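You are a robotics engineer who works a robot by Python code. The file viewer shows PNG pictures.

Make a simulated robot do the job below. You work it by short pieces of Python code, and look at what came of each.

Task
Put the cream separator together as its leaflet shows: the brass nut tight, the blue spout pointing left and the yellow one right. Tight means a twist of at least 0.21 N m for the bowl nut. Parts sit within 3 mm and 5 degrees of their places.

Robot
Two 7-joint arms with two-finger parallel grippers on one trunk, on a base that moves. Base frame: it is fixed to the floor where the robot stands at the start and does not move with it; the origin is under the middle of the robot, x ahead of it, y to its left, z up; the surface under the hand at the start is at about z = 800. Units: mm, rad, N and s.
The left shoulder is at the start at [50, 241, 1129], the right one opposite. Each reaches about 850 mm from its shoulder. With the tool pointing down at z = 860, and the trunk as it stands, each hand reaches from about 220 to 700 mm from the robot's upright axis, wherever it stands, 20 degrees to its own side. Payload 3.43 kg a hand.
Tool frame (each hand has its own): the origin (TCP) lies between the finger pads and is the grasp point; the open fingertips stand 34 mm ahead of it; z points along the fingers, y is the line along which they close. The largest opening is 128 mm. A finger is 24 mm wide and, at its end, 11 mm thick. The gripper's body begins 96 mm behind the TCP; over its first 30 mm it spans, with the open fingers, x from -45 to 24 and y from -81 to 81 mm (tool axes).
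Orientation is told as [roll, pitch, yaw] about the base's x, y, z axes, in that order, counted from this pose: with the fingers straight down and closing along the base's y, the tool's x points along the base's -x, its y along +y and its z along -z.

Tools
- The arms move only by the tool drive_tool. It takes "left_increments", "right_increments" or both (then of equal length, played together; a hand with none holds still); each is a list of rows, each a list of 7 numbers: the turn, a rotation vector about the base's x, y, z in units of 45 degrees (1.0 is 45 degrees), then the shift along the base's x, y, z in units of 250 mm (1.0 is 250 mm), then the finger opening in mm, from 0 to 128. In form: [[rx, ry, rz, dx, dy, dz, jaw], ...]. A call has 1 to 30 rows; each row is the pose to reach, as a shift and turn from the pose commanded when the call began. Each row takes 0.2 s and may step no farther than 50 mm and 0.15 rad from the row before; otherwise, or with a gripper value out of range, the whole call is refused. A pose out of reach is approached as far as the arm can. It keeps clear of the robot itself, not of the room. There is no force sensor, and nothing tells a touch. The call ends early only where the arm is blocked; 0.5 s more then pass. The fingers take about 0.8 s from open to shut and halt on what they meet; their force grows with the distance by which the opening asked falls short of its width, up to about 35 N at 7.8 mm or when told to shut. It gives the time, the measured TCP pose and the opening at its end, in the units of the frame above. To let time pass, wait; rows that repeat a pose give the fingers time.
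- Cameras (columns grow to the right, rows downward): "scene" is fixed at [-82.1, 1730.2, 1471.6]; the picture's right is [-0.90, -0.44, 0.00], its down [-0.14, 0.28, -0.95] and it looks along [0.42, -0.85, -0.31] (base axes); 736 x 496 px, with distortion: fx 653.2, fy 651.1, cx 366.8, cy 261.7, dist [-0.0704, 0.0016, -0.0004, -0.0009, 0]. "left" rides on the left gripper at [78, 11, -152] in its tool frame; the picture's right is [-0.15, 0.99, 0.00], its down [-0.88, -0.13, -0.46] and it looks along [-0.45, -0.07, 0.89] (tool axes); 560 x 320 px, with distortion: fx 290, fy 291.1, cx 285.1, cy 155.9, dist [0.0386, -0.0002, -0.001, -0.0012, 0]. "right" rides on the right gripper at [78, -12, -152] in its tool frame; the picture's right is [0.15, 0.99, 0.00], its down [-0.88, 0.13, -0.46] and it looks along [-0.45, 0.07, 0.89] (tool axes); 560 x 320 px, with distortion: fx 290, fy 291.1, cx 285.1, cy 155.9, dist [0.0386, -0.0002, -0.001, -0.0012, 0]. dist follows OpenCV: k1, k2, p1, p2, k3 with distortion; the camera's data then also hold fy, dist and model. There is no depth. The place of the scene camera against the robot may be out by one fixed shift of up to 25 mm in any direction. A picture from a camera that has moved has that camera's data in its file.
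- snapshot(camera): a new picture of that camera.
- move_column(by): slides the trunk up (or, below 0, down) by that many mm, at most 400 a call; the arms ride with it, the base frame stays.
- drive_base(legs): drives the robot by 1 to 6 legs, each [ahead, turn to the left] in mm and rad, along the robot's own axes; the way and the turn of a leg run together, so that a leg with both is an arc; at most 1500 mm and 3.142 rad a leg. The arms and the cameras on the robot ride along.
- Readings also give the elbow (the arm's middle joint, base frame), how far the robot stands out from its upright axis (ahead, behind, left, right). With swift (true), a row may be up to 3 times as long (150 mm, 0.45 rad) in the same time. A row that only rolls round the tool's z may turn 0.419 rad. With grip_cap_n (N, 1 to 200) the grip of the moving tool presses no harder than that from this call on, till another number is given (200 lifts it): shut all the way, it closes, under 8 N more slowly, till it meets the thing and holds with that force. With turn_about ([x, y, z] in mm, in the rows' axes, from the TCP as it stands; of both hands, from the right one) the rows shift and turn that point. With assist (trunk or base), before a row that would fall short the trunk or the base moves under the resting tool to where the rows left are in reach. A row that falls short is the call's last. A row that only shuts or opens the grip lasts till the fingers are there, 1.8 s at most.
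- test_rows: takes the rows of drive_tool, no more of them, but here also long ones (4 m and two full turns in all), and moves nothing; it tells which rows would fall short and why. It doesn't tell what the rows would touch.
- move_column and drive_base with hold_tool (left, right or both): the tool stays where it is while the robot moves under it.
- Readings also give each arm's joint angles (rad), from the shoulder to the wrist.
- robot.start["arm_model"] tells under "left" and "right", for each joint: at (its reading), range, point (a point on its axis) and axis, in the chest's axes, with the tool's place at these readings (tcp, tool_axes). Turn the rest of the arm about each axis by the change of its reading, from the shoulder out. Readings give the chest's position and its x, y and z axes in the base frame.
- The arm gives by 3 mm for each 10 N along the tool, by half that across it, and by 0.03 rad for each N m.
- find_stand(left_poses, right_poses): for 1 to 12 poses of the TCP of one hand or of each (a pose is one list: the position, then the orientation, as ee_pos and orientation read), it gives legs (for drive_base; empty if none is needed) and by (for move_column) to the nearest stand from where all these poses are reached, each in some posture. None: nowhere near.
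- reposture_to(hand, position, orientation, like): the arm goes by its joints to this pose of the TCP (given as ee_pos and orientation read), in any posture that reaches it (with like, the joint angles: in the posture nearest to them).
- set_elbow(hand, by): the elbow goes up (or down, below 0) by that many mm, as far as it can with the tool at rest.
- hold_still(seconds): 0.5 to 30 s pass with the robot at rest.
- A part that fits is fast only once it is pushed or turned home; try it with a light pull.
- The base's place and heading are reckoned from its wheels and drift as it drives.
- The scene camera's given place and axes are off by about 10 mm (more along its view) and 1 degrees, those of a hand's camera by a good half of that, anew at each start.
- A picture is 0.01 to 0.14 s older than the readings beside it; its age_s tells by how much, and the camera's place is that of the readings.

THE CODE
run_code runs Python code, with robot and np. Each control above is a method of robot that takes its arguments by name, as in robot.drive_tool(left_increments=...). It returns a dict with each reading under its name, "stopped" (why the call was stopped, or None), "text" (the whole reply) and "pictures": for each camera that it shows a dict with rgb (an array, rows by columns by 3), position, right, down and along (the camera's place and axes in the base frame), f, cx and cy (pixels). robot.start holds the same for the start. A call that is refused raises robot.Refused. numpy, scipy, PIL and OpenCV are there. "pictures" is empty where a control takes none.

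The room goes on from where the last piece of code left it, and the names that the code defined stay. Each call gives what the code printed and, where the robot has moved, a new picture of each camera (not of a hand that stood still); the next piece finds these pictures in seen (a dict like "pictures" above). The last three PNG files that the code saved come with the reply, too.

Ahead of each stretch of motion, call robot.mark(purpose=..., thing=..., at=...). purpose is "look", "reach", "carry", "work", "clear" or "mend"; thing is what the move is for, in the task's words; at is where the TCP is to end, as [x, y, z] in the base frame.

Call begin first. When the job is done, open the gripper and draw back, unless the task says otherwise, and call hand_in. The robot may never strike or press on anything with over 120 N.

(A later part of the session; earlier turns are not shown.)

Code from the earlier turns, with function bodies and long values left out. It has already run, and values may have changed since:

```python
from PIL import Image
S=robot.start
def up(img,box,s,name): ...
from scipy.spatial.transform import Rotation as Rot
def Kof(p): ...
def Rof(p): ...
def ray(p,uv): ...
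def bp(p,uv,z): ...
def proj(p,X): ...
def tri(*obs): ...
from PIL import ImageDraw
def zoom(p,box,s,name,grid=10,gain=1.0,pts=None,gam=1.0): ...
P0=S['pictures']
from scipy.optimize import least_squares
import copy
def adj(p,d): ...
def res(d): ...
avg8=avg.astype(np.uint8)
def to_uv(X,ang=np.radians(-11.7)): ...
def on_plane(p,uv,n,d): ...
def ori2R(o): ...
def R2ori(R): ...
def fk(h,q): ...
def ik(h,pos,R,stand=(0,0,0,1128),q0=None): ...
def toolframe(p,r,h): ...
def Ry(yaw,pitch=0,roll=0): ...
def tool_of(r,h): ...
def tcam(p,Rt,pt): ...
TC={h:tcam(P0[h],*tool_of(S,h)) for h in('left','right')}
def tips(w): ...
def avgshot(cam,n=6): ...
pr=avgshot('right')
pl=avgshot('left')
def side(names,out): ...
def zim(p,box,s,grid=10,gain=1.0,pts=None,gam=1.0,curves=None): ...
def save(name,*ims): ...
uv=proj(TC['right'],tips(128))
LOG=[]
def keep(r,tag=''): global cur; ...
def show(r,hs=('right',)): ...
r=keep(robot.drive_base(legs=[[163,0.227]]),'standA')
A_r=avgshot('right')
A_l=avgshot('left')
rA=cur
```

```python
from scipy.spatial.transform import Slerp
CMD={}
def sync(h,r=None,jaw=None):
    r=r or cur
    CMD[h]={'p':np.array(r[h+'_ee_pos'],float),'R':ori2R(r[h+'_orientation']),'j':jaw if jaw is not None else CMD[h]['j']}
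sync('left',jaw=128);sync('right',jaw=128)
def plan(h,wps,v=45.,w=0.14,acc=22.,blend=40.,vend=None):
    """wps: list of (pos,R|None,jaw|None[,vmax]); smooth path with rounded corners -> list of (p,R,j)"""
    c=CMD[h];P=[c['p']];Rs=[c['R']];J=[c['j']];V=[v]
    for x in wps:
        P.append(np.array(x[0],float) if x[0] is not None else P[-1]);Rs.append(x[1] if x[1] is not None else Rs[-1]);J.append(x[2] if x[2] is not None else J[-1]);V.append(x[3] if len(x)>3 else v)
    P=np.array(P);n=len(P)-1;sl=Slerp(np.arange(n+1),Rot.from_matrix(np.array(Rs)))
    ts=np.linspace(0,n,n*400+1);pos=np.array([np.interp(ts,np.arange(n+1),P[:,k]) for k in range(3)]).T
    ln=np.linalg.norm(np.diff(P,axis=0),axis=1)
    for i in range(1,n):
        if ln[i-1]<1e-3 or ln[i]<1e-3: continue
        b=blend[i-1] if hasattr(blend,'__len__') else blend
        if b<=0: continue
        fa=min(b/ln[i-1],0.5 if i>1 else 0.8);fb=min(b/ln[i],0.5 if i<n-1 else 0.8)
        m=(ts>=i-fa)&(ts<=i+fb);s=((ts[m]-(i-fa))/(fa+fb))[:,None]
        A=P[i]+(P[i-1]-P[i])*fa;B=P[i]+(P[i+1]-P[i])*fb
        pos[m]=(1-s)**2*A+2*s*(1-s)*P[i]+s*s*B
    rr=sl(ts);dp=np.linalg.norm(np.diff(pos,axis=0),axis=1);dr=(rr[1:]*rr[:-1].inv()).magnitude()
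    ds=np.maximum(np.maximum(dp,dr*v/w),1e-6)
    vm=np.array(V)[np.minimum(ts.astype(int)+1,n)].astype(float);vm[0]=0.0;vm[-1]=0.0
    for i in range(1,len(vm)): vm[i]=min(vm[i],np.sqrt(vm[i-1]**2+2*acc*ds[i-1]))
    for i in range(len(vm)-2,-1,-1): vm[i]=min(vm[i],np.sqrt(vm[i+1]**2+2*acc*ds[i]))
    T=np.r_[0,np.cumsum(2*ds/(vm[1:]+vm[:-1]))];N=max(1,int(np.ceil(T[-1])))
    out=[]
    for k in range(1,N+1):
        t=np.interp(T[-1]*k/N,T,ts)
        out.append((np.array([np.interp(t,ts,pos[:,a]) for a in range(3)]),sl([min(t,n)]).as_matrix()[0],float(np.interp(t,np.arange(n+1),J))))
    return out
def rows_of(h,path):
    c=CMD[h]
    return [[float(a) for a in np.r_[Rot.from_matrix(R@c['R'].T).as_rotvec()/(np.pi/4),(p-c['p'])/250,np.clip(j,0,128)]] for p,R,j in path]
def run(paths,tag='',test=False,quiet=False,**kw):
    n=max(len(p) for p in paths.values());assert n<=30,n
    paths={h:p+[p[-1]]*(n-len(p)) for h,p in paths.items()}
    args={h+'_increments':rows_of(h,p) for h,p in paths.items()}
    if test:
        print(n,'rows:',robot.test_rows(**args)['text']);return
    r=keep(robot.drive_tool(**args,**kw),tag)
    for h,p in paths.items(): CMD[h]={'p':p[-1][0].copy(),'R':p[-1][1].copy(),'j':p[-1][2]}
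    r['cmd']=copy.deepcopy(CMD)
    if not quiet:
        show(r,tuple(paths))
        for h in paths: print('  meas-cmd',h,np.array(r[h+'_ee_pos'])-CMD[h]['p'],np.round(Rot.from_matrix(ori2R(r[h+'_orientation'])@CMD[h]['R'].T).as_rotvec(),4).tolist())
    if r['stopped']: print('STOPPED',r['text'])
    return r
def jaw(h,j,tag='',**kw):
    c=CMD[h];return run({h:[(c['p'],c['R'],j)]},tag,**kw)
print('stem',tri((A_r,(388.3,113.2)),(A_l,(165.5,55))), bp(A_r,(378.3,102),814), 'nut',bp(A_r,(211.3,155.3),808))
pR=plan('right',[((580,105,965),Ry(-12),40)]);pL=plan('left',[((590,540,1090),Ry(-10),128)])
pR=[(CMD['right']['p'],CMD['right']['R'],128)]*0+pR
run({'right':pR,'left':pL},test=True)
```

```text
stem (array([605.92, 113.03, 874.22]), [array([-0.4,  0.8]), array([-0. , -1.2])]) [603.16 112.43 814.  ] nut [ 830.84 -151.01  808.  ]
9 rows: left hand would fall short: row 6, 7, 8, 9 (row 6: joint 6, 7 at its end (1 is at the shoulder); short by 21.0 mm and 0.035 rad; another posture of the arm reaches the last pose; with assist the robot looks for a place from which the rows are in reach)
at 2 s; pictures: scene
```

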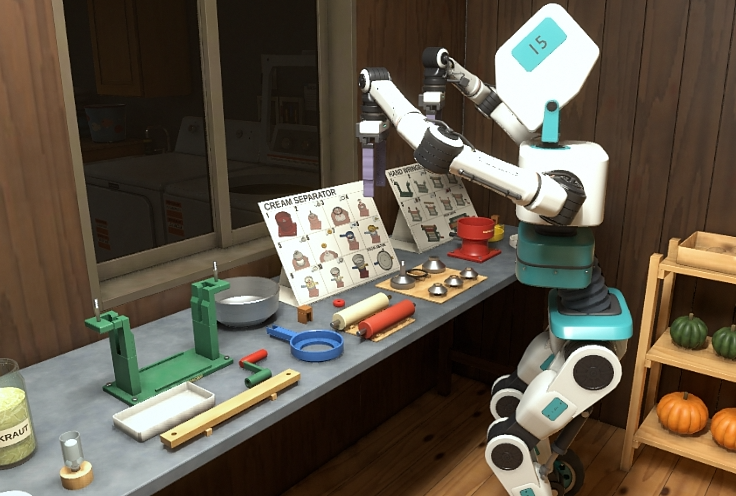

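```python
pR=plan('right',[((592,112,960),Ry(-12),40)],v=38);pL=plan('left',[((585,540,1060),Ry(38),128)])
args={'right_increments':rows_of('right',pR),'left_increments':rows_of('left',pL)}
print(len(pR),len(pL))
n=max(len(pR),len(pL))
t=robot.test_rows(right_increments=rows_of('right',pR+[pR[-1]]*(n-len(pR))),left_increments=rows_of('left',pL+[pL[-1]]*(n-len(pL))));print(t)
```

```text
10 9
{'stopped': None, 'text': 'every row is in reach', 'every row is in reach': '', 'pictures': {}}
at 2 s; pictures: scene
```

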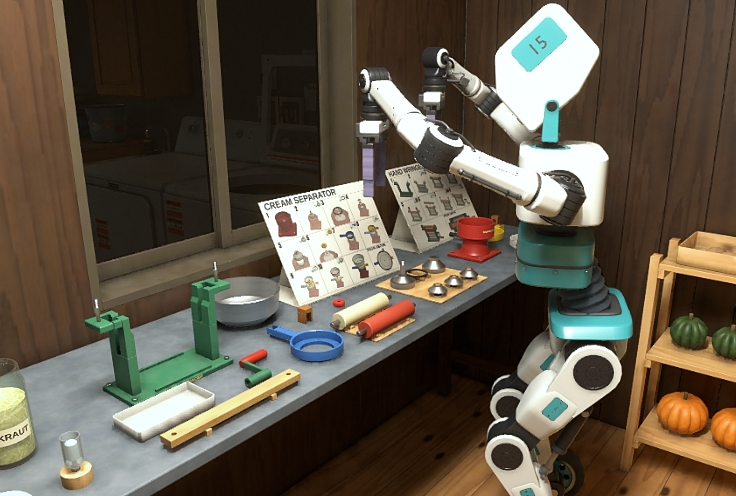

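```python
robot.mark(purpose='reach',thing='bowl base',at=[604,112,872])
r=run({'right':pR,'left':pL},'hover_base')
B_r=avgshot('right');B_l=avgshot('left');rB=cur
for h,p in(('right',B_r),('left',B_l)): print(tcam(p,*tool_of(cur,h))['position'])
```

```text
t 4.3 stopped None base [158.6, 20.7, 0.232] chest [162.4, 20.1, 1129.2]
right [591.6, 112.2, 960.0] [0.001, 0.0, -0.21] 39.3 q [1.983, 0.201, -1.868, 1.573, -1.159, 1.377, -1.433] elb [555.4, -184.0, 1248.1]
left [584.3, 540.1, 1057.4] [0.0, 0.002, 0.659] 128.2 q [2.035, 0.869, -1.812, 1.136, -1.353, 1.806, -2.457] elb [292.2, 528.2, 1219.3]
  meas-cmd right [-0.4  0.2  0. ] [0.001, -0.0002, -0.0006]
  meas-cmd left [-0.7  0.1 -2.6] [-0.0012, 0.0016, -0.0042]
[  76.93  -10.21 -151.81]
[  75.71   11.73 -153.45]
at 4 s; pictures: scene, right, left
```

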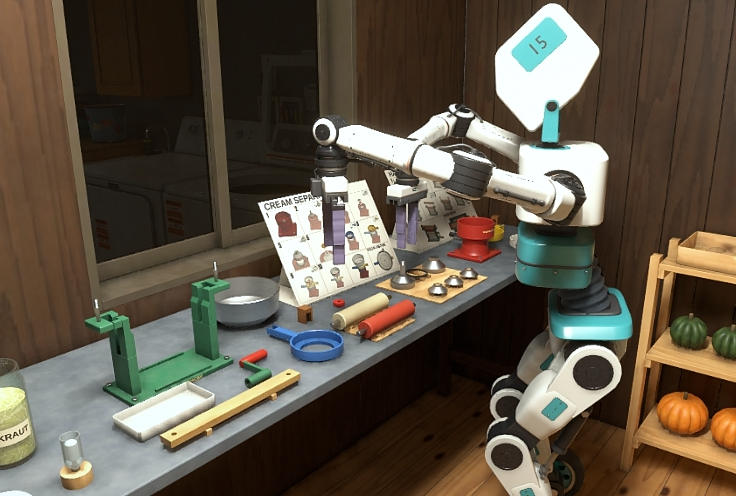

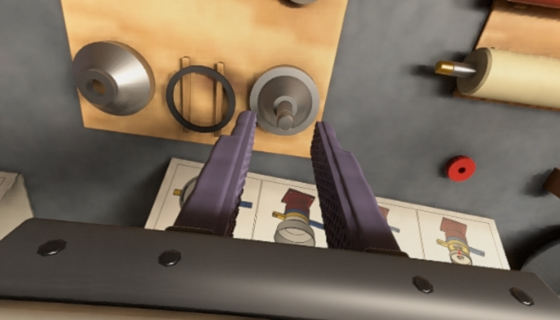

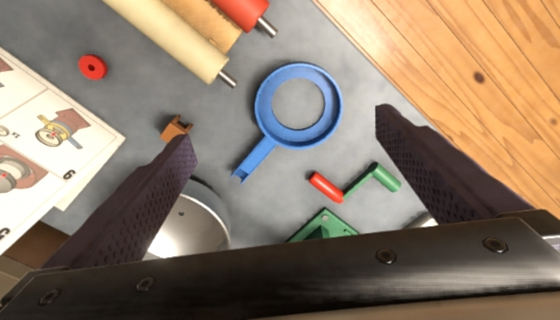

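```python
from scipy.ndimage import map_coordinates, gaussian_filter
def circ(c,r,n=90,a0=0,a1=360):
    a=np.radians(np.linspace(a0,a1,n,endpoint=(a1-a0)<360));return np.c_[c[0]+r*np.cos(a),c[1]+r*np.sin(a),np.full(n,c[2])]
def edges(p,c,r,n=72,a0=0,a1=360,sr=3.,sign=0,thr=3,mask=None):
    """subpixel edge points near the projected circle; sign +1: brighter outside"""
    X=circ(c,r,n,a0,a1);uv=proj(p,X);uo=proj(p,circ(c,r+.5,n,a0,a1))
    t=proj(p,circ(c,r,n,a0+.5,a1+.5))-uv;t/=np.linalg.norm(t,axis=1,keepdims=True);nr=np.c_[t[:,1],-t[:,0]];nr*=np.sign(np.sum(nr*(uo-uv),1))[:,None]
    img=p['rgb'].astype(float);s=np.arange(-sr-1,sr+1.01,0.1);out=[]
    for u,nn,tt in zip(uv,nr,t):
        if not(2<u[0]<img.shape[1]-3 and 2<u[1]<img.shape[0]-3):continue
        if mask is not None and not mask(u):continue
        prof=0
        for o in(-.7,0,.7):
            q=u+s[:,None]*nn+o*tt;prof=prof+np.stack([map_coordinates(img[...,k],[q[:,1],q[:,0]],order=1,mode='nearest') for k in range(3)],1)/3
        g=gaussian_filter(prof,(5,0),order=(1,0),mode='nearest')*10
        m=np.linalg.norm(g,axis=1)/np.sqrt(3) if sign==0 else sign*g.mean(1)
        i=10+np.argmax(m[10:-10])
        if m[i]>thr and 10<i<len(s)-11: out.append(u+s[i]*nn)
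    return np.array(out).reshape(-1,2)
def cres(p,e,c,r):
    """residual in px (approx) of edge points to the circle"""
    X=bp(p,e,c[2]).reshape(-1,3);d=X[:,:2]-c[:2];a=np.arctan2(d[:,1],d[:,0]);Y=np.c_[c[0]+r*np.cos(a),c[1]+r*np.sin(a),np.full(len(a),c[2])]
    sc=np.linalg.norm(Y-p['position'],axis=1)/p['f']
    return (np.linalg.norm(d,axis=1)-r)/sc
def fitc(p,c,r,free='r',it=3,sr=3.,**kw):
    c=np.array(c,float)
    for k in range(it):
        e=edges(p,c,r,sr=sr if k==0 else min(sr,2.),**kw)
        def un(x): return (np.r_[x[:2],x[2] if free=='z' else c[2]],x[2] if free=='r' else r)
        x0=np.r_[c[:2],r if free=='r' else c[2]] if free else c[:2]
        s=least_squares(lambda x:cres(p,e,*un(x)),x0,loss='soft_l1',f_scale=0.25);c,r=un(s.x)
    return c,r,e,np.median(np.abs(s.fun))
save('a.png',zim(B_r,(60,25,345,165),5,10))
```

```text
at 4 s; pictures: a.png
```

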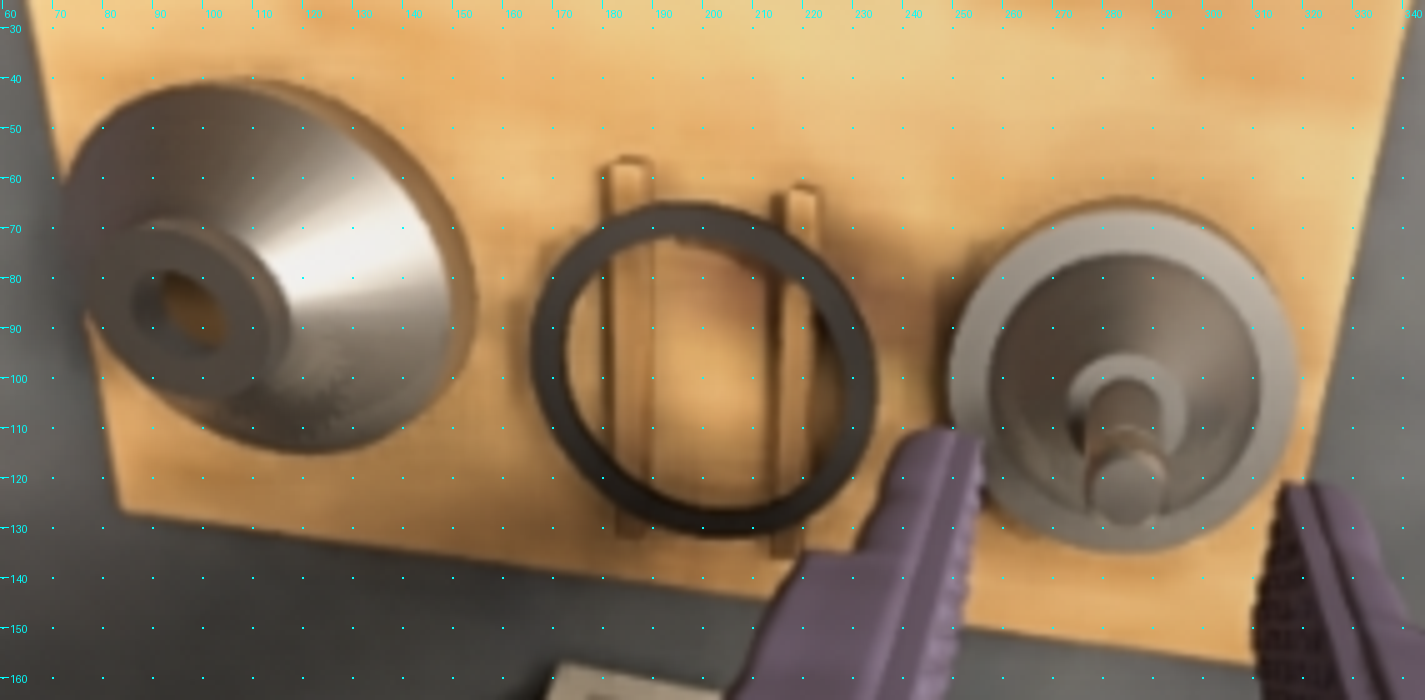

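```python
class View:
    def __init__(s,name,h,p,r,stand):
        s.name=name;s.h=h;s.p=p;s.r=r;s.stand=stand
VS={}
def addview(name,h,p,r,stand): VS[name]=View(name,h,p,r,stand)
addview('0r','right',pr,S,0);addview('0l','left',pl,S,0);addview('Ar','right',A_r,rA,1);addview('Al','left',A_l,rA,1);addview('Br','right',B_r,rB,1);addview('Bl','left',B_l,rB,1)
NOM={'right':np.array([77.5,-11.3,-151.7]),'left':np.array([77.5,11.3,-151.7])}
NOMR={h:Rof(TC[h]) for h in TC}
for h in NOMR:
    NOMR[h]=Rot.from_matrix([Rof(tcam(v.p,*tool_of(v.r,h))) for v in VS.values() if v.h==h]).mean().as_matrix()
MOUNT={'right':np.zeros(6),'left':np.zeros(6)};ODO={0:np.zeros(3),1:np.zeros(3)};VN={}
def toolpose(v):
    """tool pose from both readings"""
    Rt=Rof(v.p).T@NOMR[v.h];Re,pe=tool_of(v.r,v.h)
    pt=0.5*(pe+np.array(v.p['position'])-Rt@NOM[v.h]);return Rt,pt
def mcam(h,m=None):
    m=MOUNT[h] if m is None else m
    q=dict(P0[h]);q['position']=NOM[h]+m[:3];q['right'],q['down'],q['along']=NOMR[h]@Rot.from_rotvec(m[3:]).as_matrix().T;return q
def wcam(v,m=None,n=None,o=None):
    n=VN.get(v.name,np.zeros(6)) if n is None else n;o=ODO[v.stand] if o is None else o
    Rt,pt=toolpose(v);Rt=Rot.from_rotvec(n[3:]).as_matrix()@Rt;pt=pt+n[:3]
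    Rz=Rot.from_euler('z',o[2]).as_matrix();Rt=Rz@Rt;pt=Rz@(pt-[500,0,0])+[500+o[0],o[1],0]
    c=mcam(v.h,m);q=dict(v.p);q['position']=pt+Rt@c['position'];q['right'],q['down'],q['along']=Rof(c)@Rt.T;return q
for v in VS.values(): print(v.name,np.round(Rot.from_matrix(toolpose(v)[0]@tool_of(v.r,v.h)[0].T).as_rotvec(),4).tolist())
PTS={ # name: {view: uv}
'board_nr':{'0l':(135,20.3),'0r':(353.5,70.2)},
'board_nl':{'0l':(302.6,32.7),'0r':(472.8,117.5),'Ar':(456.8,39)},
'board_fr':{'0l':(155.5,152.5),'0r':(306.5,170),'Ar':(261.5,65.5),'Br':(83.5,126.8)},
'board_fl':{'0l':(292.8,159),'Ar':(370,138.8)},
'leaf_br':{'0l':(207.2,165.7),'0r':(340.3,192.3),'Ar':(296.7,104.8),'Br':(171.3,157.2)},
'screw':{'0l':(61.3,80.5),'0r':(269.4,96.5)},
'wr_br':{'0r':(259.3,185.3),'Ar':(202,74)},
'stemtop':{'0l':(269.6,143),'Ar':(388.3,113.2),'Br':(284.6,122.6)},
}
save('a.png',zim(A_l,(20,0,350,170),4,20))
save('b.png',zim(B_l,(60,40,360,260),4,20))
save('c.png',zim(B_r,(400,40,560,240),5,20))
```

```text
0r [-0.0019, 0.0004, 0.0011]
0l [-0.0, 0.0003, -0.0019]
Ar [0.0017, -0.0016, -0.0014]
Al [-0.0008, -0.0004, 0.0022]
Br [0.0009, 0.0014, 0.0003]
Bl [0.0008, 0.0005, -0.0003]
at 4 s; pictures: a.png, b.png, c.png
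```

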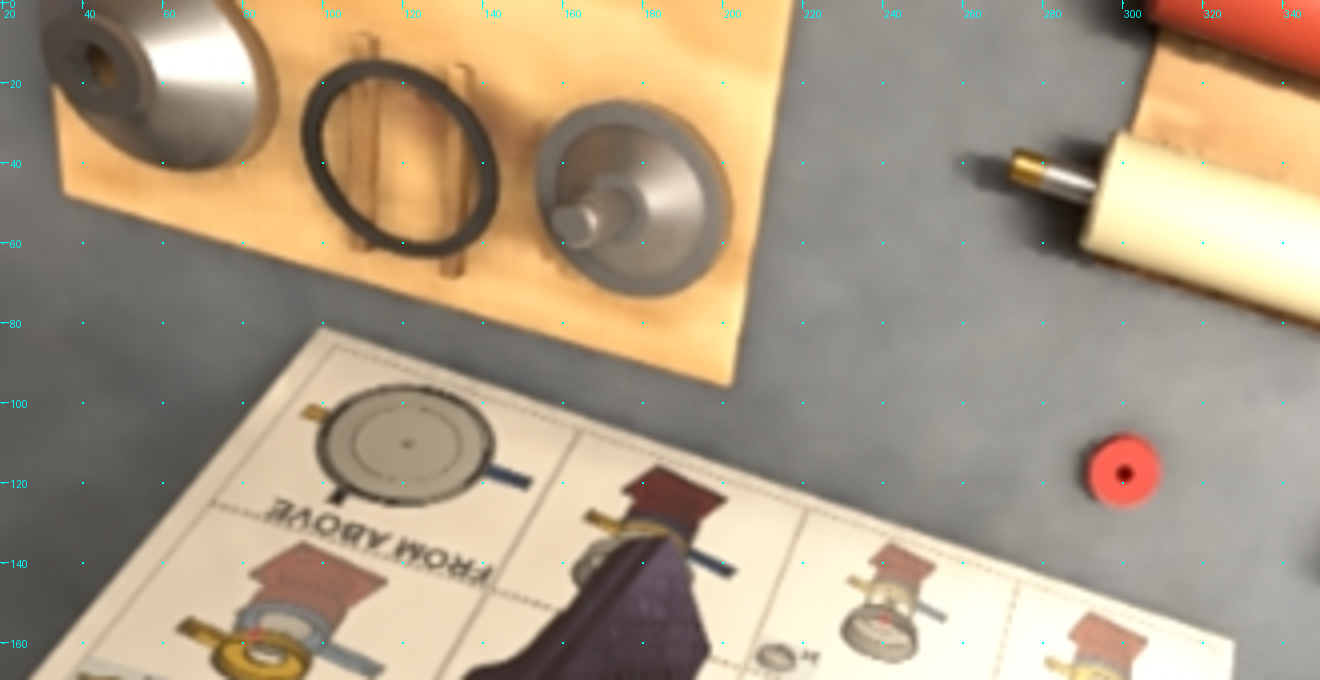

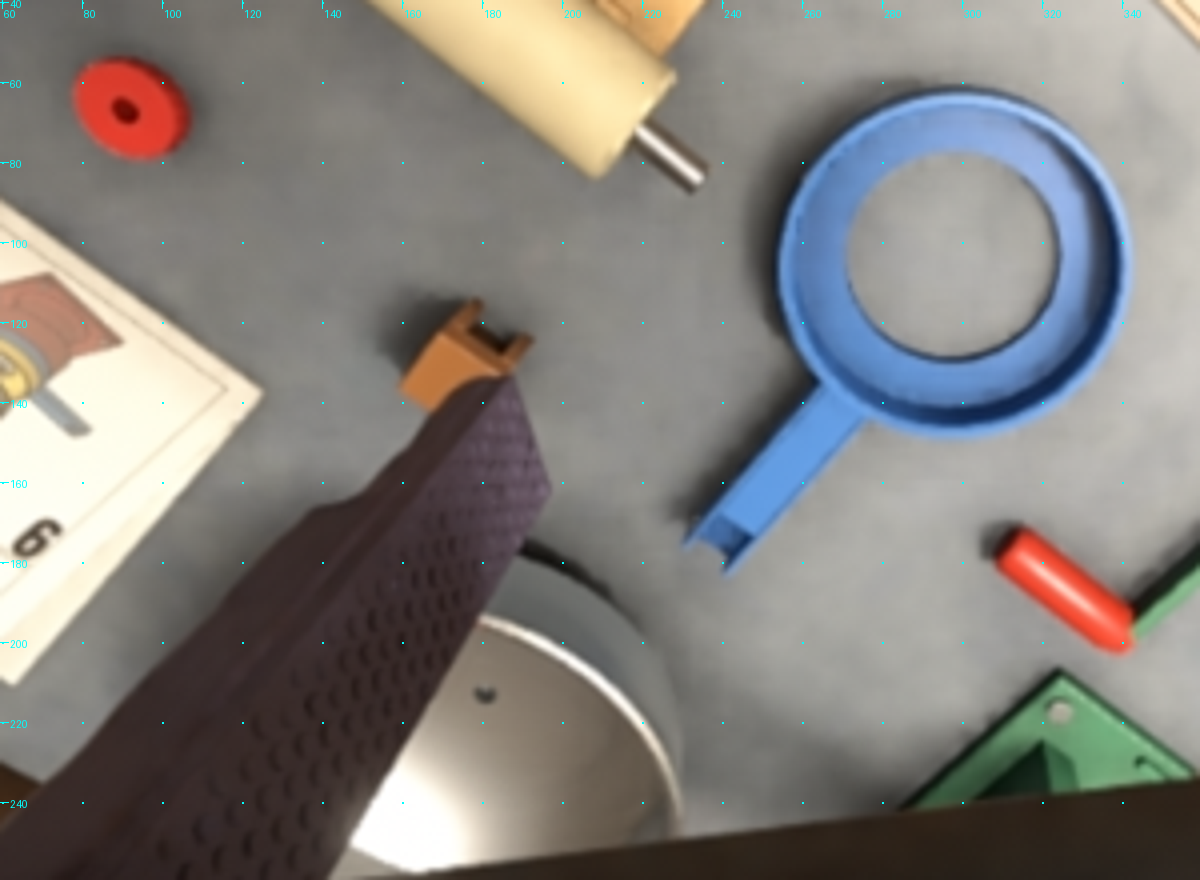

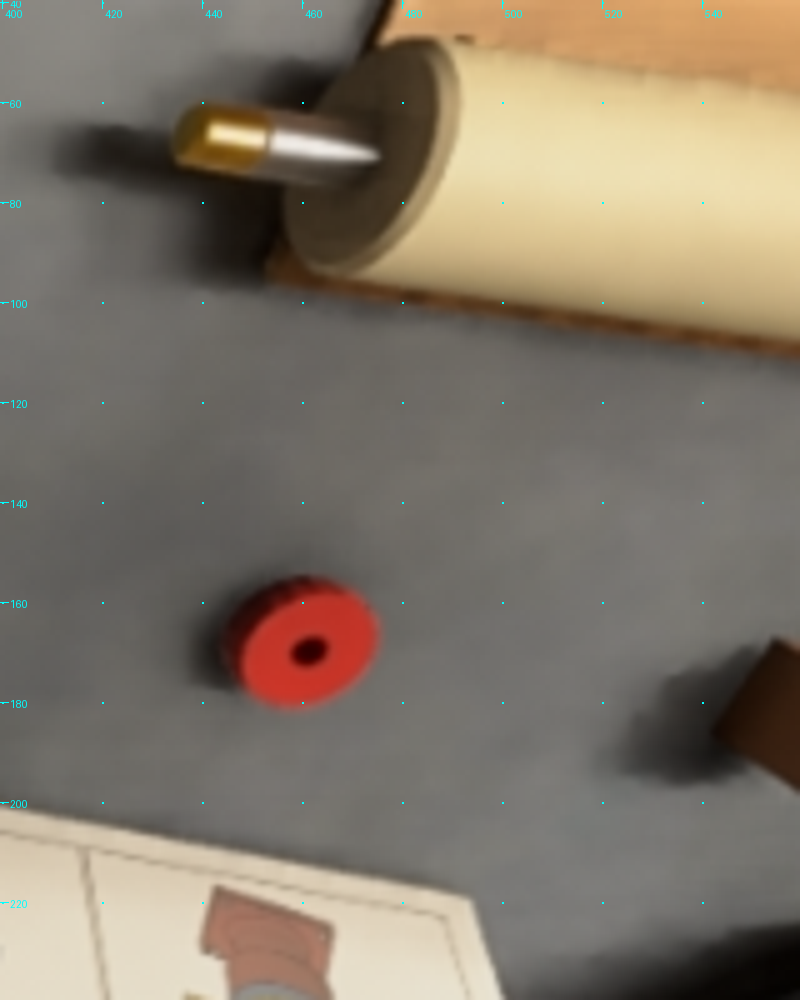

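```python
PTS['board_fr']['Al']=(35,47.5);PTS['board_fl']['Al']=(202.3,95.8);PTS['leaf_br']['Al']=(99.3,81);PTS['stemtop']['Al']=(162,54.8)
PTS['knob']={'0l':(385.7,159.7),'Al':(300.5,117.5),'Bl':(90.5,66.8),'Br':(461.2,169.5)}
PTS['leaf_bl']={'Al':(328,159.3),'Bl':(125,137.5),'Br':(493.8,219.2)}
PTS['screw_fl']={'0l':(78.3,139),'Ar':(201,8)}
PTS['disc2']={'0l':(217.3,56.7),'0r':(409.8,118.8),'Ar':(391.3,14.8)}
PTS['disc3']={'0l':(273,60.3),'0r':(449,133.6),'Ar':(429.5,46.3)}
PTS['disc1']={'0l':(161,52.3),'0r':(369.2,103)}
PTS['hoodtop']={'0l':(168,130.6),'0r':(339.8,161.5),'Ar':(302,52.9),'Al':(43.2,16.3),'Br':(95,87.3)}
PTS['nut']={'0l':(171.7,238.7),'Ar':(211.3,155.3)}
CIR={} # name: dict(c,r,obs={view:edges})
TIP={'right':[((12,-64,34),(188.7,101.5)),((-12,-64,34),(188.5,135)),((12,64,34),(379.2,130)),((-12,64,34),(369.5,158.5)),((12,-19.7,34),(255.5,112)),((12,19.7,34),(316,121))],
     'left':[((12,-64,34),(187.5,133.2)),((-12,-64,34),(197,161.5)),((12,64,34),(375,105)),((-12,64,34),(375.2,137.5))]}
XP={}
def BA(verbose=True,views=None):
    vs=[v for v in VS.values()];pn=list(PTS);cn=list(CIR);sts=sorted(set(v.stand for v in vs));ref=REF
    for k in pn:
        if k not in XP: XP[k]=tri(*[(wcam(VS[a]),b) for a,b in PTS[k].items()])[0]
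    x0=np.concatenate([MOUNT['right'],MOUNT['left']]+[ODO[s] for s in sts]+[VN.get(v.name,np.zeros(6)) for v in vs]+[XP[k] for k in pn]+[np.r_[CIR[k]['c'],CIR[k]['r']] for k in cn]+[[12.,34.]])
    def un(x):
        m={'right':x[:6],'left':x[6:12]};i=12;o={}
        for s in sts:o[s]=x[i:i+3];i+=3
        n={}
        for v in vs:n[v.name]=x[i:i+6];i+=6
        X={}
        for k in pn:X[k]=x[i:i+3];i+=3
        C={}
        for k in cn:C[k]=x[i:i+4];i+=4
        return m,o,n,X,C,x[i:]
    cache={}
    def f(x,det=False):
        m,o,n,X,C,fg=un(x);cams={};keys={}
        for v in vs:
            key=(v.name,m[v.h].tobytes(),n[v.name].tobytes(),o[v.stand].tobytes());keys[v.name]=key
            if key not in cache: cache[key]=wcam(v,m[v.h],n[v.name],o[v.stand])
            cams[v.name]=cache[key]
        R=[];D={}
        for k in pn:
            for a,b in PTS[k].items():
                kk=(keys[a],k,X[k].tobytes())
                if kk not in cache: cache[kk]=proj(cams[a],X[k])[0]-b
                e=cache[kk];R.append(e/0.4);D[k,a]=e
        for k in cn:
            for a,e in CIR[k]['obs'].items():
                kk=(keys[a],k,C[k].tobytes())
                if kk not in cache: cache[kk]=cres(cams[a],e,C[k][:3],C[k][3])
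                rr=cache[kk];R.append(rr/(0.25*np.sqrt(max(len(e),8)/8)));D[k,a]=np.array([rr.mean(),rr.std()])
        for h in TIP:
            c=mcam(h,m[h]);e=proj(c,[(np.sign(a[0])*fg[0],a[1],fg[1]) for a,b in TIP[h]])-[b for a,b in TIP[h]];R.append(e.ravel()/0.5);D['tip',h]=e.ravel()
            R.append(m[h]/[3,3,3,.007,.007,.007])
        R.append((fg-[11.7,34])/[.5,.7])
        for s in sts:R.append(o[s]/([1e-3,1e-3,1e-6] if s==ref else [6,6,.015]))
        for v in vs:R.append(n[v.name]/[.6,.6,.6,.001,.001,.001])
        return D if det else np.concatenate(R)
    sc=np.where(np.abs(x0)>5,1,0.01)
    s=least_squares(f,x0,loss='soft_l1',f_scale=2,x_scale='jac',max_nfev=25)
    m,o,n,X,C,fg=un(s.x);MOUNT.update(m);ODO.update(o);VN.update(n);XP.update(X)
    for k in cn:CIR[k]['c']=C[k][:3];CIR[k]['r']=C[k][3]
    sd=np.sqrt(np.diag(np.linalg.pinv(s.jac.T@s.jac)));ms,os_,ns,Xs_,Cs,_=un(sd)
    if verbose:
        print('cost',s.cost,len(s.fun),'finger',fg)
        for h in m:print(h,m[h][:3],np.degrees(m[h][3:]),'sd',ms[h][:3],np.degrees(ms[h][3:]))
        print('odo',{k:np.round(a,4).tolist() for k,a in o.items()})
        for v in vs:print(' n',v.name,n[v.name][:3],n[v.name][3:]*1000)
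        for k in pn:print(' ',k,X[k],Xs_[k])
        for k in cn:print(' ',k,C[k],Cs[k])
        for k,e in f(s.x,True).items():
            if np.abs(e).max()>0.8:print('  big',k,e)
REF=1
import time;t0=time.time();BA();print(time.time()-t0)
```

```text
cost 23.011752116229147 176 finger [11.45 33.97]
right [-2.23 -0.22  1.48] [-0.25  0.01 -0.31] sd [0.58 0.57 0.83] [0.14 0.17 0.11]
left [-0.89  2.12 -0.89] [-0.17  0.35  0.36] sd [0.62 0.66 0.83] [0.15 0.17 0.11]
odo {0: [2.225, -0.1408, 0.0056], 1: [-0.0, 0.0, -0.0]}
 n 0r [0.41 0.21 0.25] [ 0.34 -0.44 -0.31]
 n 0l [-0.38 -0.21 -0.21] [-0.14  0.32  0.02]
 n Ar [-0.54 -0.46 -0.23] [-0.5   0.6   0.42]
 n Al [0.09 0.29 0.13] [ 0.22 -0.15 -0.19]
 n Br [0.48 0.18 0.11] [ 0.05 -0.22  0.02]
 n Bl [-0.07 -0.03 -0.05] [ 0.01  0.07 -0.07]
  board_nr [405.67 -65.06 799.7 ] [1.07 1.14 2.05]
  board_nl [458.77 188.59 800.5 ] [0.95 1.01 2.32]
  board_fr [ 624.08 -110.89  802.54] [1.02 1.11 1.73]
  board_fl [678.07 143.34 801.16] [1.11 0.9  2.16]
  leaf_br [667.17 -24.18 802.94] [1.03 1.   1.8 ]
  screw [ 474.86 -210.85  810.56] [1.26 1.31 2.2 ]
  wr_br [ 679.42 -206.7   800.93] [1.85 1.37 3.93]
  stemtop [603.19 113.09 879.06] [0.76 0.62 1.54]
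  knob [700.46 317.03 810.57] [1.05 0.81 1.45]
  leaf_bl [783.33 379.58 803.31] [1.34 0.95 1.64]
  screw_fl [ 575.37 -231.5   812.03] [1.21 1.52 2.77]
  disc2 [470.56  53.59 831.71] [0.88 0.9  1.85]
  disc3 [487.78 137.05 831.58] [0.88 0.91 2.01]
  disc1 [452.92 -29.41 830.4 ] [0.98 1.04 1.9 ]
  hoodtop [573.26 -56.3  842.34] [0.86 0.93 1.51]
  nut [ 831.66 -147.29  805.97] [2.19 1.53 3.23]
  big ('tip', 'right') [-0.26  0.49 -0.   -0.53 -0.08 -0.34  0.05  0.7   1.32  0.09 -0.74 -0.44]
2.8461215496063232
at 4 s; pictures: none, as the robot has not moved
```

```python
def W(n): return wcam(VS[n])
def addc(name,c,r,views,**kw):
    d=CIR.setdefault(name,{'c':np.array(c,float),'r':r,'obs':{}})
    for a in views:
        k=dict(kw);
        if isinstance(a,tuple): a,k2=a;k.update(k2)
        cc,rr,e,m=fitc(W(a),d['c'],d['r'],**k);d['obs'][a]=e;print(name,a,cc,round(rr,2),len(e),round(m,2))
def ov(vn,names,box,s,**kw):
    return zim(VS[vn].p,box,s,10,pts=np.vstack([proj(W(vn),circ(CIR[k]['c'],CIR[k]['r'],48)) for k in names]),**kw)
addc('b_foot',(603.2,113,817),27,['Br','Ar','0l'],sign=1,sr=2.5)
addc('b_out',(603.2,113,817),34.5,[('Br',dict(a0=-70,a1=100)),('Ar',dict(a0=-120,a1=170,sign=-1))],sr=2.)
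addc('b_top',(603.2,113,835),10.5,[('Br',dict(a0=60,a1=280)),('Ar',dict(a0=110,a1=330))],sign=-1,sr=2.)
addc('ring_o',(585,30,816),32.5,['Br','Ar','Al','0l'],sign=1,sr=3)
addc('ring_i',(585,30,816),27,['Br','Ar','Al','0l'],sign=-1,sr=3)
addc('hood_t',(573.3,-56.3,842.3),15.5,[('Ar',dict(sign=-1))],sr=2)
save('a.png',ov('Br',['b_foot','b_out','b_top','ring_o','ring_i','hood_t'],(60,25,345,165),5))
save('b.png',ov('Ar',['b_foot','b_out','b_top','ring_o','ring_i','hood_t'],(270,20,410,130),9))
```

```text
b_foot Br [605.09 113.32 817.  ] 28.48 72 0.1
b_foot Ar [604.87 114.88 817.  ] 28.0 69 0.09
b_foot 0l [606.24 113.29 817.  ] 28.69 40 0.09
b_out Br [608.79 115.33 817.  ] 38.75 51 0.37
b_out Ar [604.69 114.79 817.  ] 36.53 70 0.11
b_top Br [603.74 113.58 835.  ] 11.91 64 0.11
b_top Ar [602.77 113.63 835.  ] 11.08 69 0.18
ring_o Br [585.97  30.13 816.  ] 34.02 22 0.49
ring_o Ar [590.1   26.74 816.  ] 33.68 49 0.77
ring_o Al [587.1   28.79 816.  ] 31.11 28 0.54
ring_o 0l [594.26  27.35 816.  ] 34.25 29 0.65
ring_i Br [587.79  29.62 816.  ] 27.57 30 0.63
ring_i Ar [586.88  27.64 816.  ] 25.01 20 0.77
ring_i Al [581.62  30.95 816.  ] 27.34 27 0.48
ring_i 0l [579.72  31.51 816.  ] 26.87 30 0.59
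hood_t Ar [573.79 -55.14 842.3 ] 15.74 72 0.0
at 4 s; pictures: a.png, b.png
```

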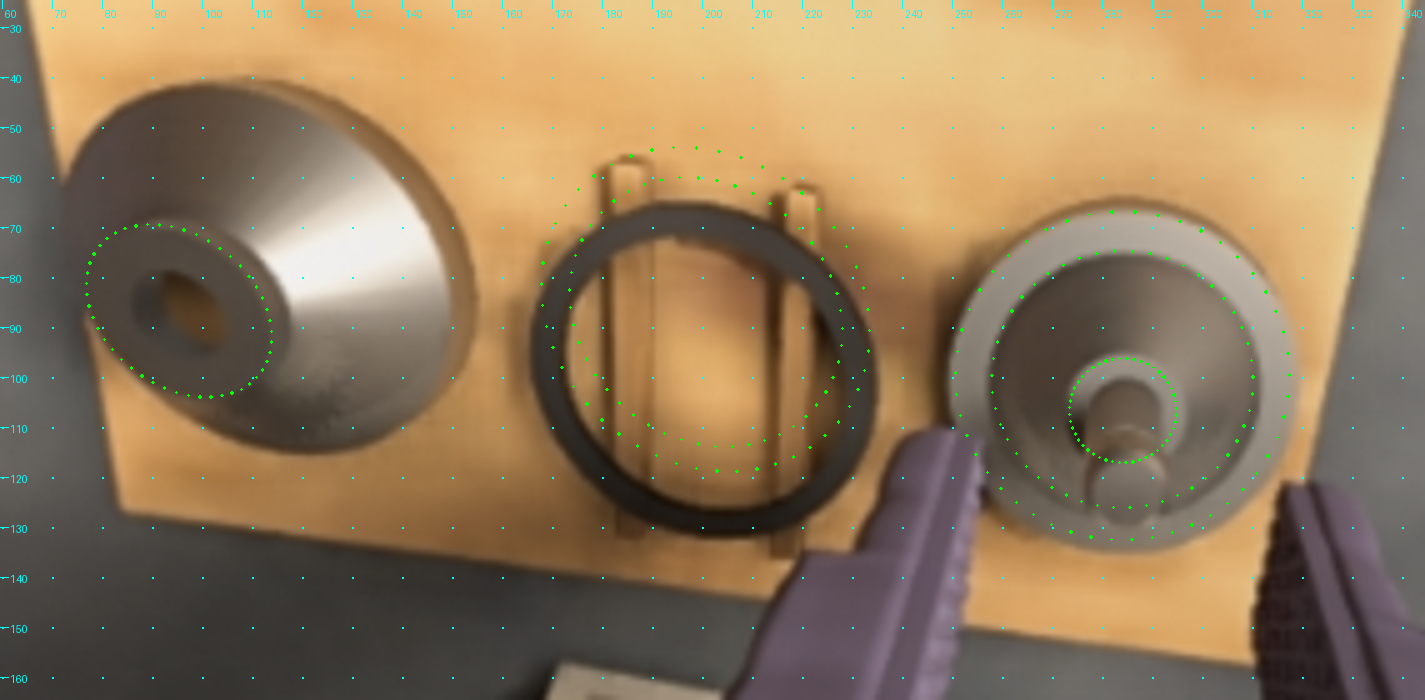

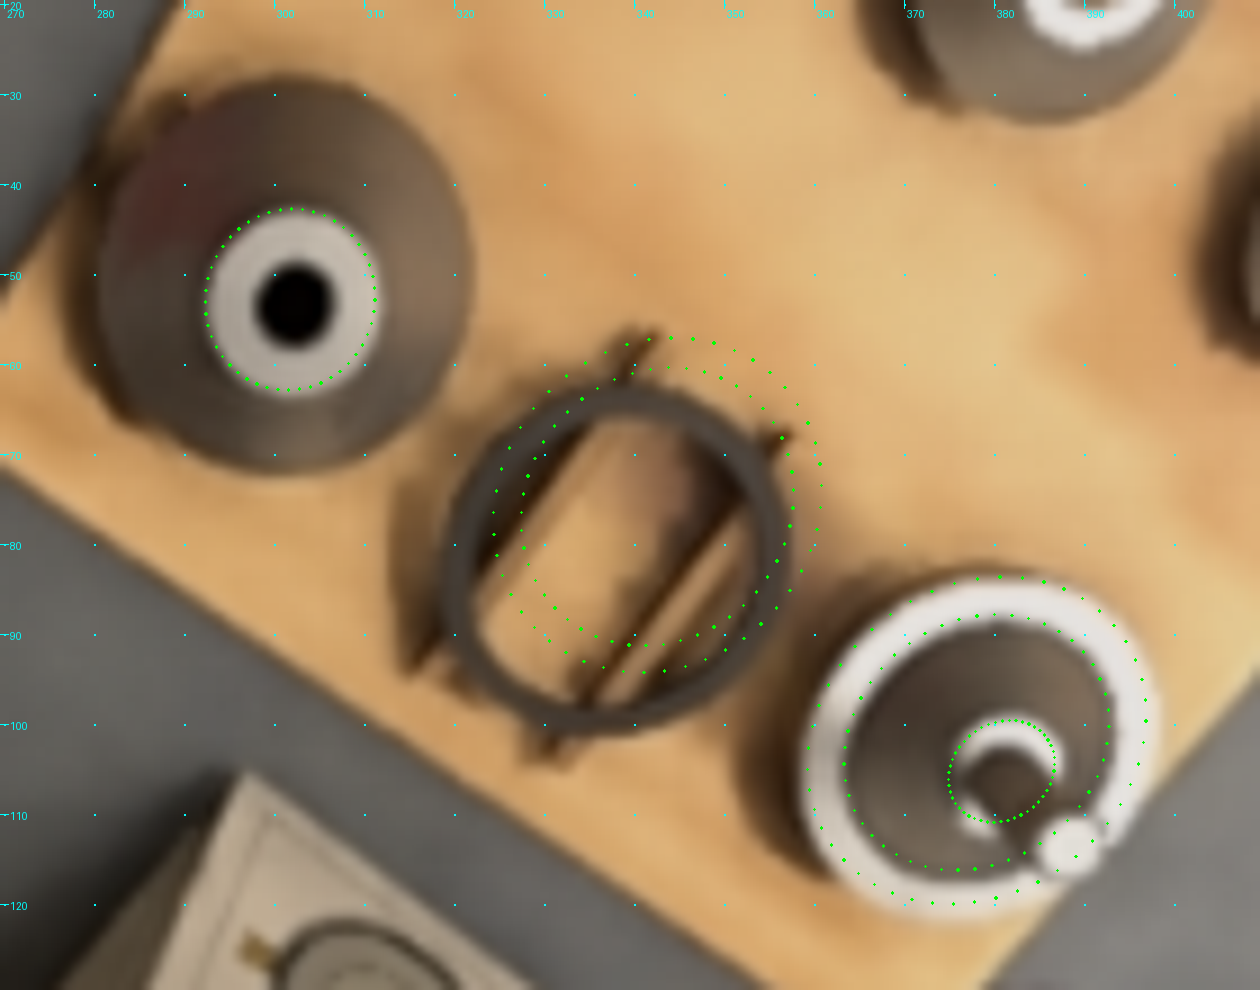

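```python
for k in('ring_o','ring_i','b_out'):CIR.pop(k)
c,_=tri((W('Br'),(200.3,98.5)),(W('Ar'),(338,81.5)),(W('Al'),(119.3,38.8)),(W('0l'),(222.5,131)));print(c,_)
addc('ring_o',c,34,['Br','Ar','Al','0l'],sign=1,sr=3)
addc('ring_i',c,28.5,['Br','Ar','Al','0l'],sign=-1,sr=2.5)
addc('b_out',(604.6,114,819),36,[('Br',dict(a0=-60,a1=100,sign=0)),('Ar',dict(a0=-120,a1=170,sign=-1))],sr=1.5,it=1)
PTS['hoodtop']['Ar']=(302.3,53.3)
BA()
save('a.png',ov('Br',['b_foot','b_out','b_top','ring_o','ring_i','hood_t'],(60,25,345,165),5))
```

```text
[596.18  26.82 815.34] [array([-0.1,  0.5]), array([ 0. , -0.2]), array([ 0. , -0.1]), array([ 0.1, -0. ])]
ring_o Br [597.77  27.18 815.34] 35.46 71 0.2
ring_o Ar [598.14  26.92 815.34] 35.65 59 0.11
ring_o Al [598.19  27.39 815.34] 35.61 71 0.17
ring_o 0l [598.28  26.89 815.34] 35.56 70 0.11
ring_i Br [597.94  26.35 815.34] 27.37 63 0.48
ring_i Ar [598.49  26.61 815.34] 28.13 41 0.2
ring_i Al [598.2   27.59 815.34] 28.32 65 0.08
ring_i 0l [598.13  26.7  815.34] 28.05 55 0.12
b_out Br [604.25 113.31 819.  ] 36.03 66 0.07
b_out Ar [604.36 113.92 819.  ] 36.38 70 0.12
cost 151.62167623050308 1193 finger [11.44 33.99]
right [-2.49 -0.07  1.19] [-0.22  0.11 -0.29] sd [0.55 0.5  0.82] [0.12 0.16 0.11]
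left [-1.39  1.87 -0.94] [-0.23  0.48  0.34] sd [0.59 0.63 0.83] [0.14 0.16 0.11]
odo {0: [2.1698, -0.2808, 0.0061], 1: [-0.0, 0.0, -0.0]}
 n 0r [0.37 0.2  0.32] [ 0.31 -0.47 -0.26]
 n 0l [-0.35 -0.21 -0.31] [-0.19  0.42  0.01]
 n Ar [-0.49 -0.65 -0.14] [-0.46  0.7   0.17]
 n Al [0.23 0.18 0.04] [ 0.31 -0.23 -0.08]
 n Br [0.36 0.53 0.14] [ 0.03 -0.21  0.21]
 n Bl [-0.13 -0.09 -0.05] [-0.03  0.09 -0.14]
  board_nr [405.02 -65.25 799.02] [1.   1.04 1.98]
  board_nl [458.08 188.71 799.61] [0.87 0.96 2.07]
  board_fr [ 623.82 -111.25  801.58] [0.99 0.96 1.65]
  board_fl [677.75 143.32 799.82] [1.04 0.83 1.98]
  leaf_br [666.98 -24.35 801.89] [0.98 0.88 1.68]
  screw [ 474.45 -211.23  809.46] [1.22 1.19 2.13]
  wr_br [ 678.71 -207.24  800.82] [1.81 1.2  3.88]
  stemtop [602.95 113.26 878.65] [0.74 0.63 1.56]
  knob [699.67 317.09 810.83] [0.99 0.8  1.44]
  leaf_bl [782.48 379.57 803.42] [1.28 0.93 1.61]
  screw_fl [ 575.12 -232.62  809.66] [1.19 1.36 2.64]
  disc2 [469.96  53.51 831.01] [0.81 0.81 1.72]
  disc3 [487.2  137.08 830.78] [0.8  0.84 1.82]
  disc1 [452.37 -29.54 829.71] [0.92 0.93 1.83]
  hoodtop [572.98 -56.3  841.96] [0.83 0.82 1.45]
  nut [ 832.85 -148.21  802.55] [2.13 1.37 3.07]
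  b_foot [604.2  113.67 818.92  28.27] [0.77 0.65 1.47 0.12]
  b_top [603.3  114.02 834.39  11.74] [0.76 0.63 1.53 0.13]
  hood_t [598.43 -29.98 601.85  23.26] [1.36 1.12 0.18 0.23]
  ring_o [597.9   26.83 813.58  35.71] [0.79 0.69 1.33 0.11]
  ring_i [598.04  26.34 813.35  27.96] [0.79 0.7  1.36 0.11]
  b_out [603.84 113.58 818.54  36.29] [0.81 0.66 1.54 0.19]
  big ('tip', 'right') [-0.18  0.52  0.06 -0.52 -0.19 -0.35 -0.02  0.69  1.31  0.1  -0.81 -0.43]
at 4 s; pictures: a.png
```

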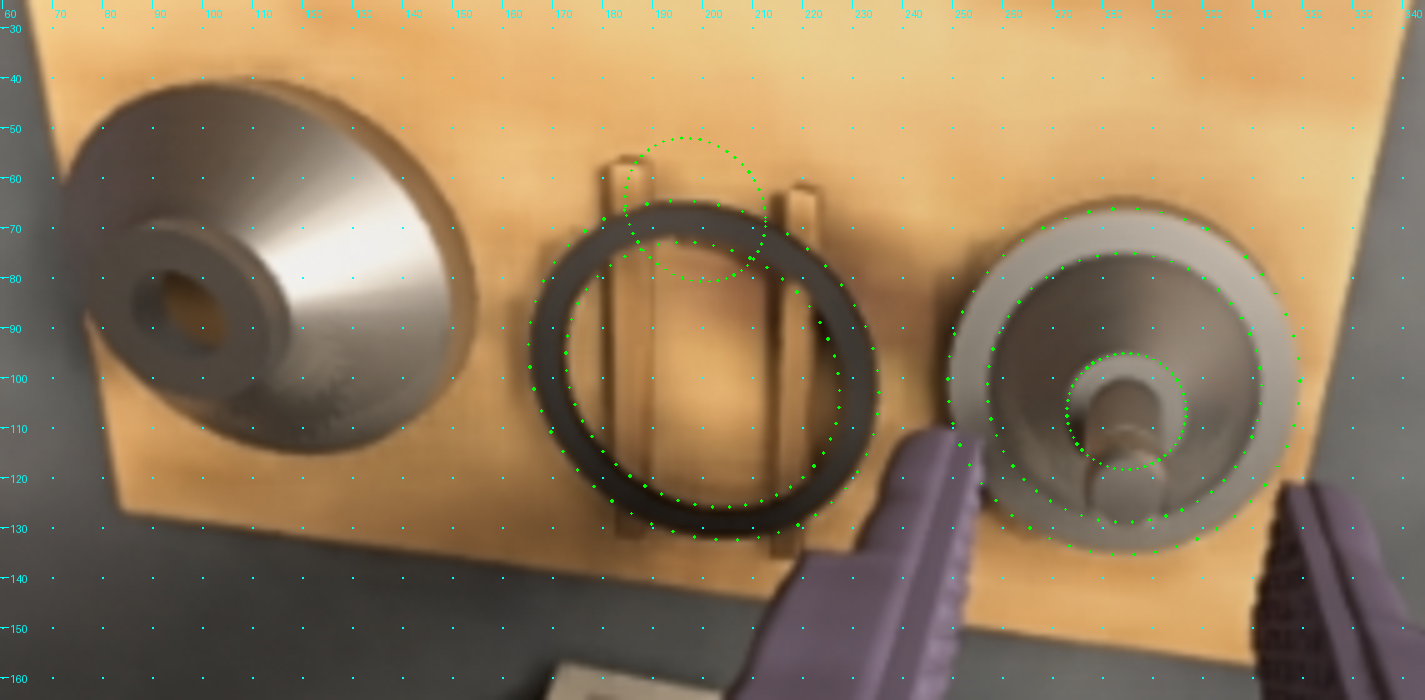

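```python
CIR.pop('hood_t')
def wtool(vn):
    v=VS[vn];n=VN.get(vn,np.zeros(6));Rt,pt=toolpose(v);Rt=Rot.from_rotvec(n[3:]).as_matrix()@Rt;pt=pt+n[:3];o=ODO[v.stand]
    Rz=Rot.from_euler('z',o[2]).as_matrix();return Rz@Rt,Rz@(pt-[500,0,0])+[500+o[0],o[1],0]
def off(vn):
    v=VS[vn];Rt,pt=wtool(vn);c=v.r['cmd'][v.h];return pt-c['p'],Rot.from_matrix(Rt@c['R'].T).as_rotvec()
o=off('Br');print(o[0],o[1]*1000)
tg=np.array([603.6,113.6,873.5])-o[0]
robot.mark(purpose='reach',thing='bowl base',at=tg.tolist())
path=plan('right',[(tg+[0,0,45],None,34),(tg,None,28,22)],blend=20)
r=run({'right':path},'at_base')
C_r=avgshot('right');addview('Cr','right',C_r,cur,1)
print(tcam(C_r,*tool_of(cur,'right'))['position'])
Rt,pt=wtool('Cr');print('tool',pt)
cc,rr,e,m=fitc(W('Cr'),(603.6,113.6,818.6),28.25,free='z',sign=1,a0=100,a1=235);print(cc,rr,m,len(e),'in tool',Rt.T@(cc-pt))
save('a.png',zim(C_r,(200,40,380,200),6,10,pts=np.vstack([e,proj(W('Cr'),circ((603.6,113.6,818.6),36.2,40))])))
```

```text
[0.24 1.28 0.14] [ 1.96  1.01 -0.05]
t 6.0 stopped None base [158.6, 20.7, 0.232] chest [162.6, 19.1, 1131.1]
right [603.0, 110.8, 872.6] [0.002, -0.002, -0.208] 32.4 q [1.84, 0.182, -1.981, 1.566, -1.29, 1.222, -1.422] elb [564.8, -171.9, 1208.4]
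  meas-cmd right [-0.36 -1.52 -0.76] [0.0015, -0.0024, 0.0014]
[  77.32  -11.07 -149.98]
tool [603.21 110.81 871.79]
[603.39 114.01 819.41] 28.25 0.021092409789497765 72 in tool [ 0.67  3.11 52.38]
at 6 s; pictures: scene, right, a.png
```

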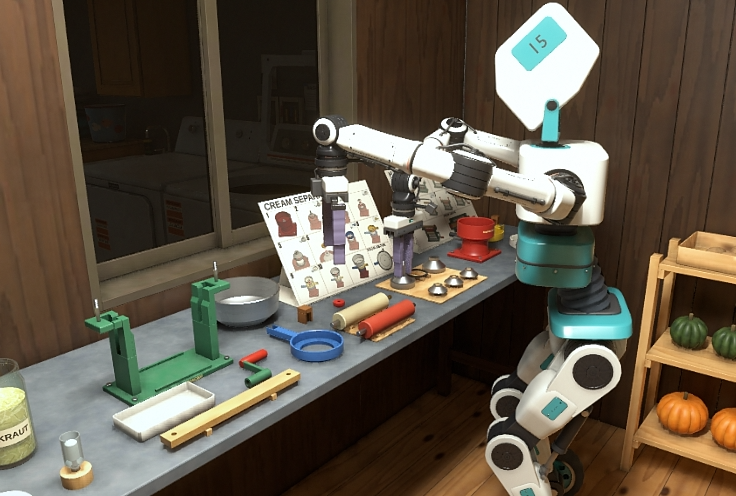

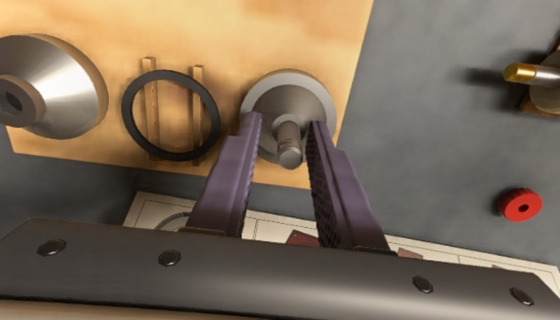

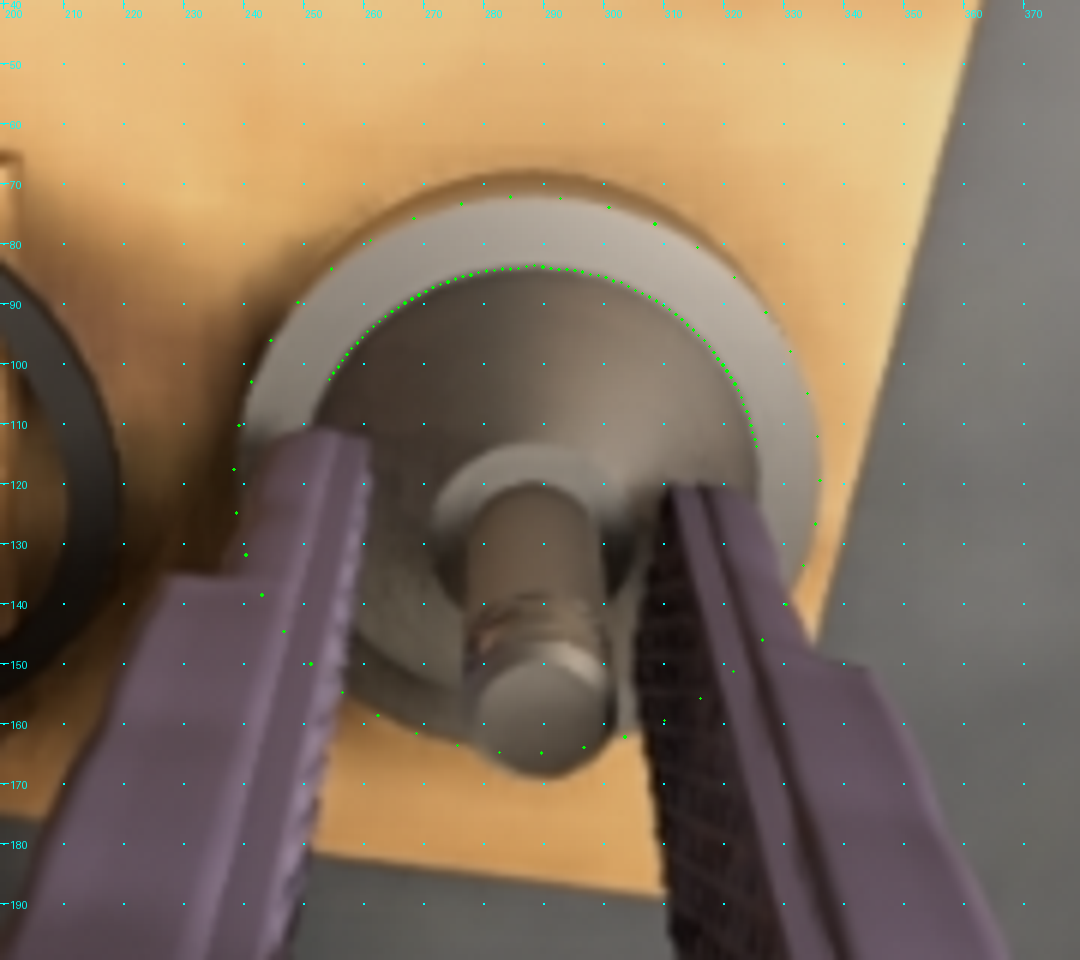

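```python
c=CMD['right'];p=c['p']+np.array([0.2,2.8,0.5])
r=run({'right':[(p,c['R'],28),(p,c['R'],0)]},'grip_base')
D_r=avgshot('right');addview('Dr','right',D_r,cur,1)
def intool(vn,c,r,**kw):
    """fit a circle given in tool coordinates (axis along tool z)"""
    v=VS[vn];cam=mcam(v.h);cam['rgb']=v.p['rgb'];return fitc(cam,c,r,**kw)
Rt,pt=wtool('Dr');print('tool',pt)
cc,rr,e,m=intool('Dr',(0.5,0,53),28.25,free='z',sign=1,a0=-75,a1=75);print('in tool',cc,rr,m,len(e),'world',Rt@cc+pt)
save('a.png',zim(D_r,(200,40,380,200),6,10,pts=e))
```

```text
t 6.9 stopped None base [158.6, 20.7, 0.232] chest [162.7, 19.2, 1131.1]
right [602.0, 113.1, 872.5] [0.002, -0.004, -0.208] 14.3 q [1.838, 0.169, -1.977, 1.555, -1.288, 1.227, -1.421] elb [565.6, -169.3, 1204.0]
  meas-cmd right [-1.56 -2.02 -1.36] [0.0011, -0.0043, 0.0014]
tool [602.58 114.27 872.71]
in tool [-1.07  0.08 53.62] 28.25 0.04888239595603479 72 world [603.86 114.16 819.09]
at 7 s; pictures: scene, right, a.png
```

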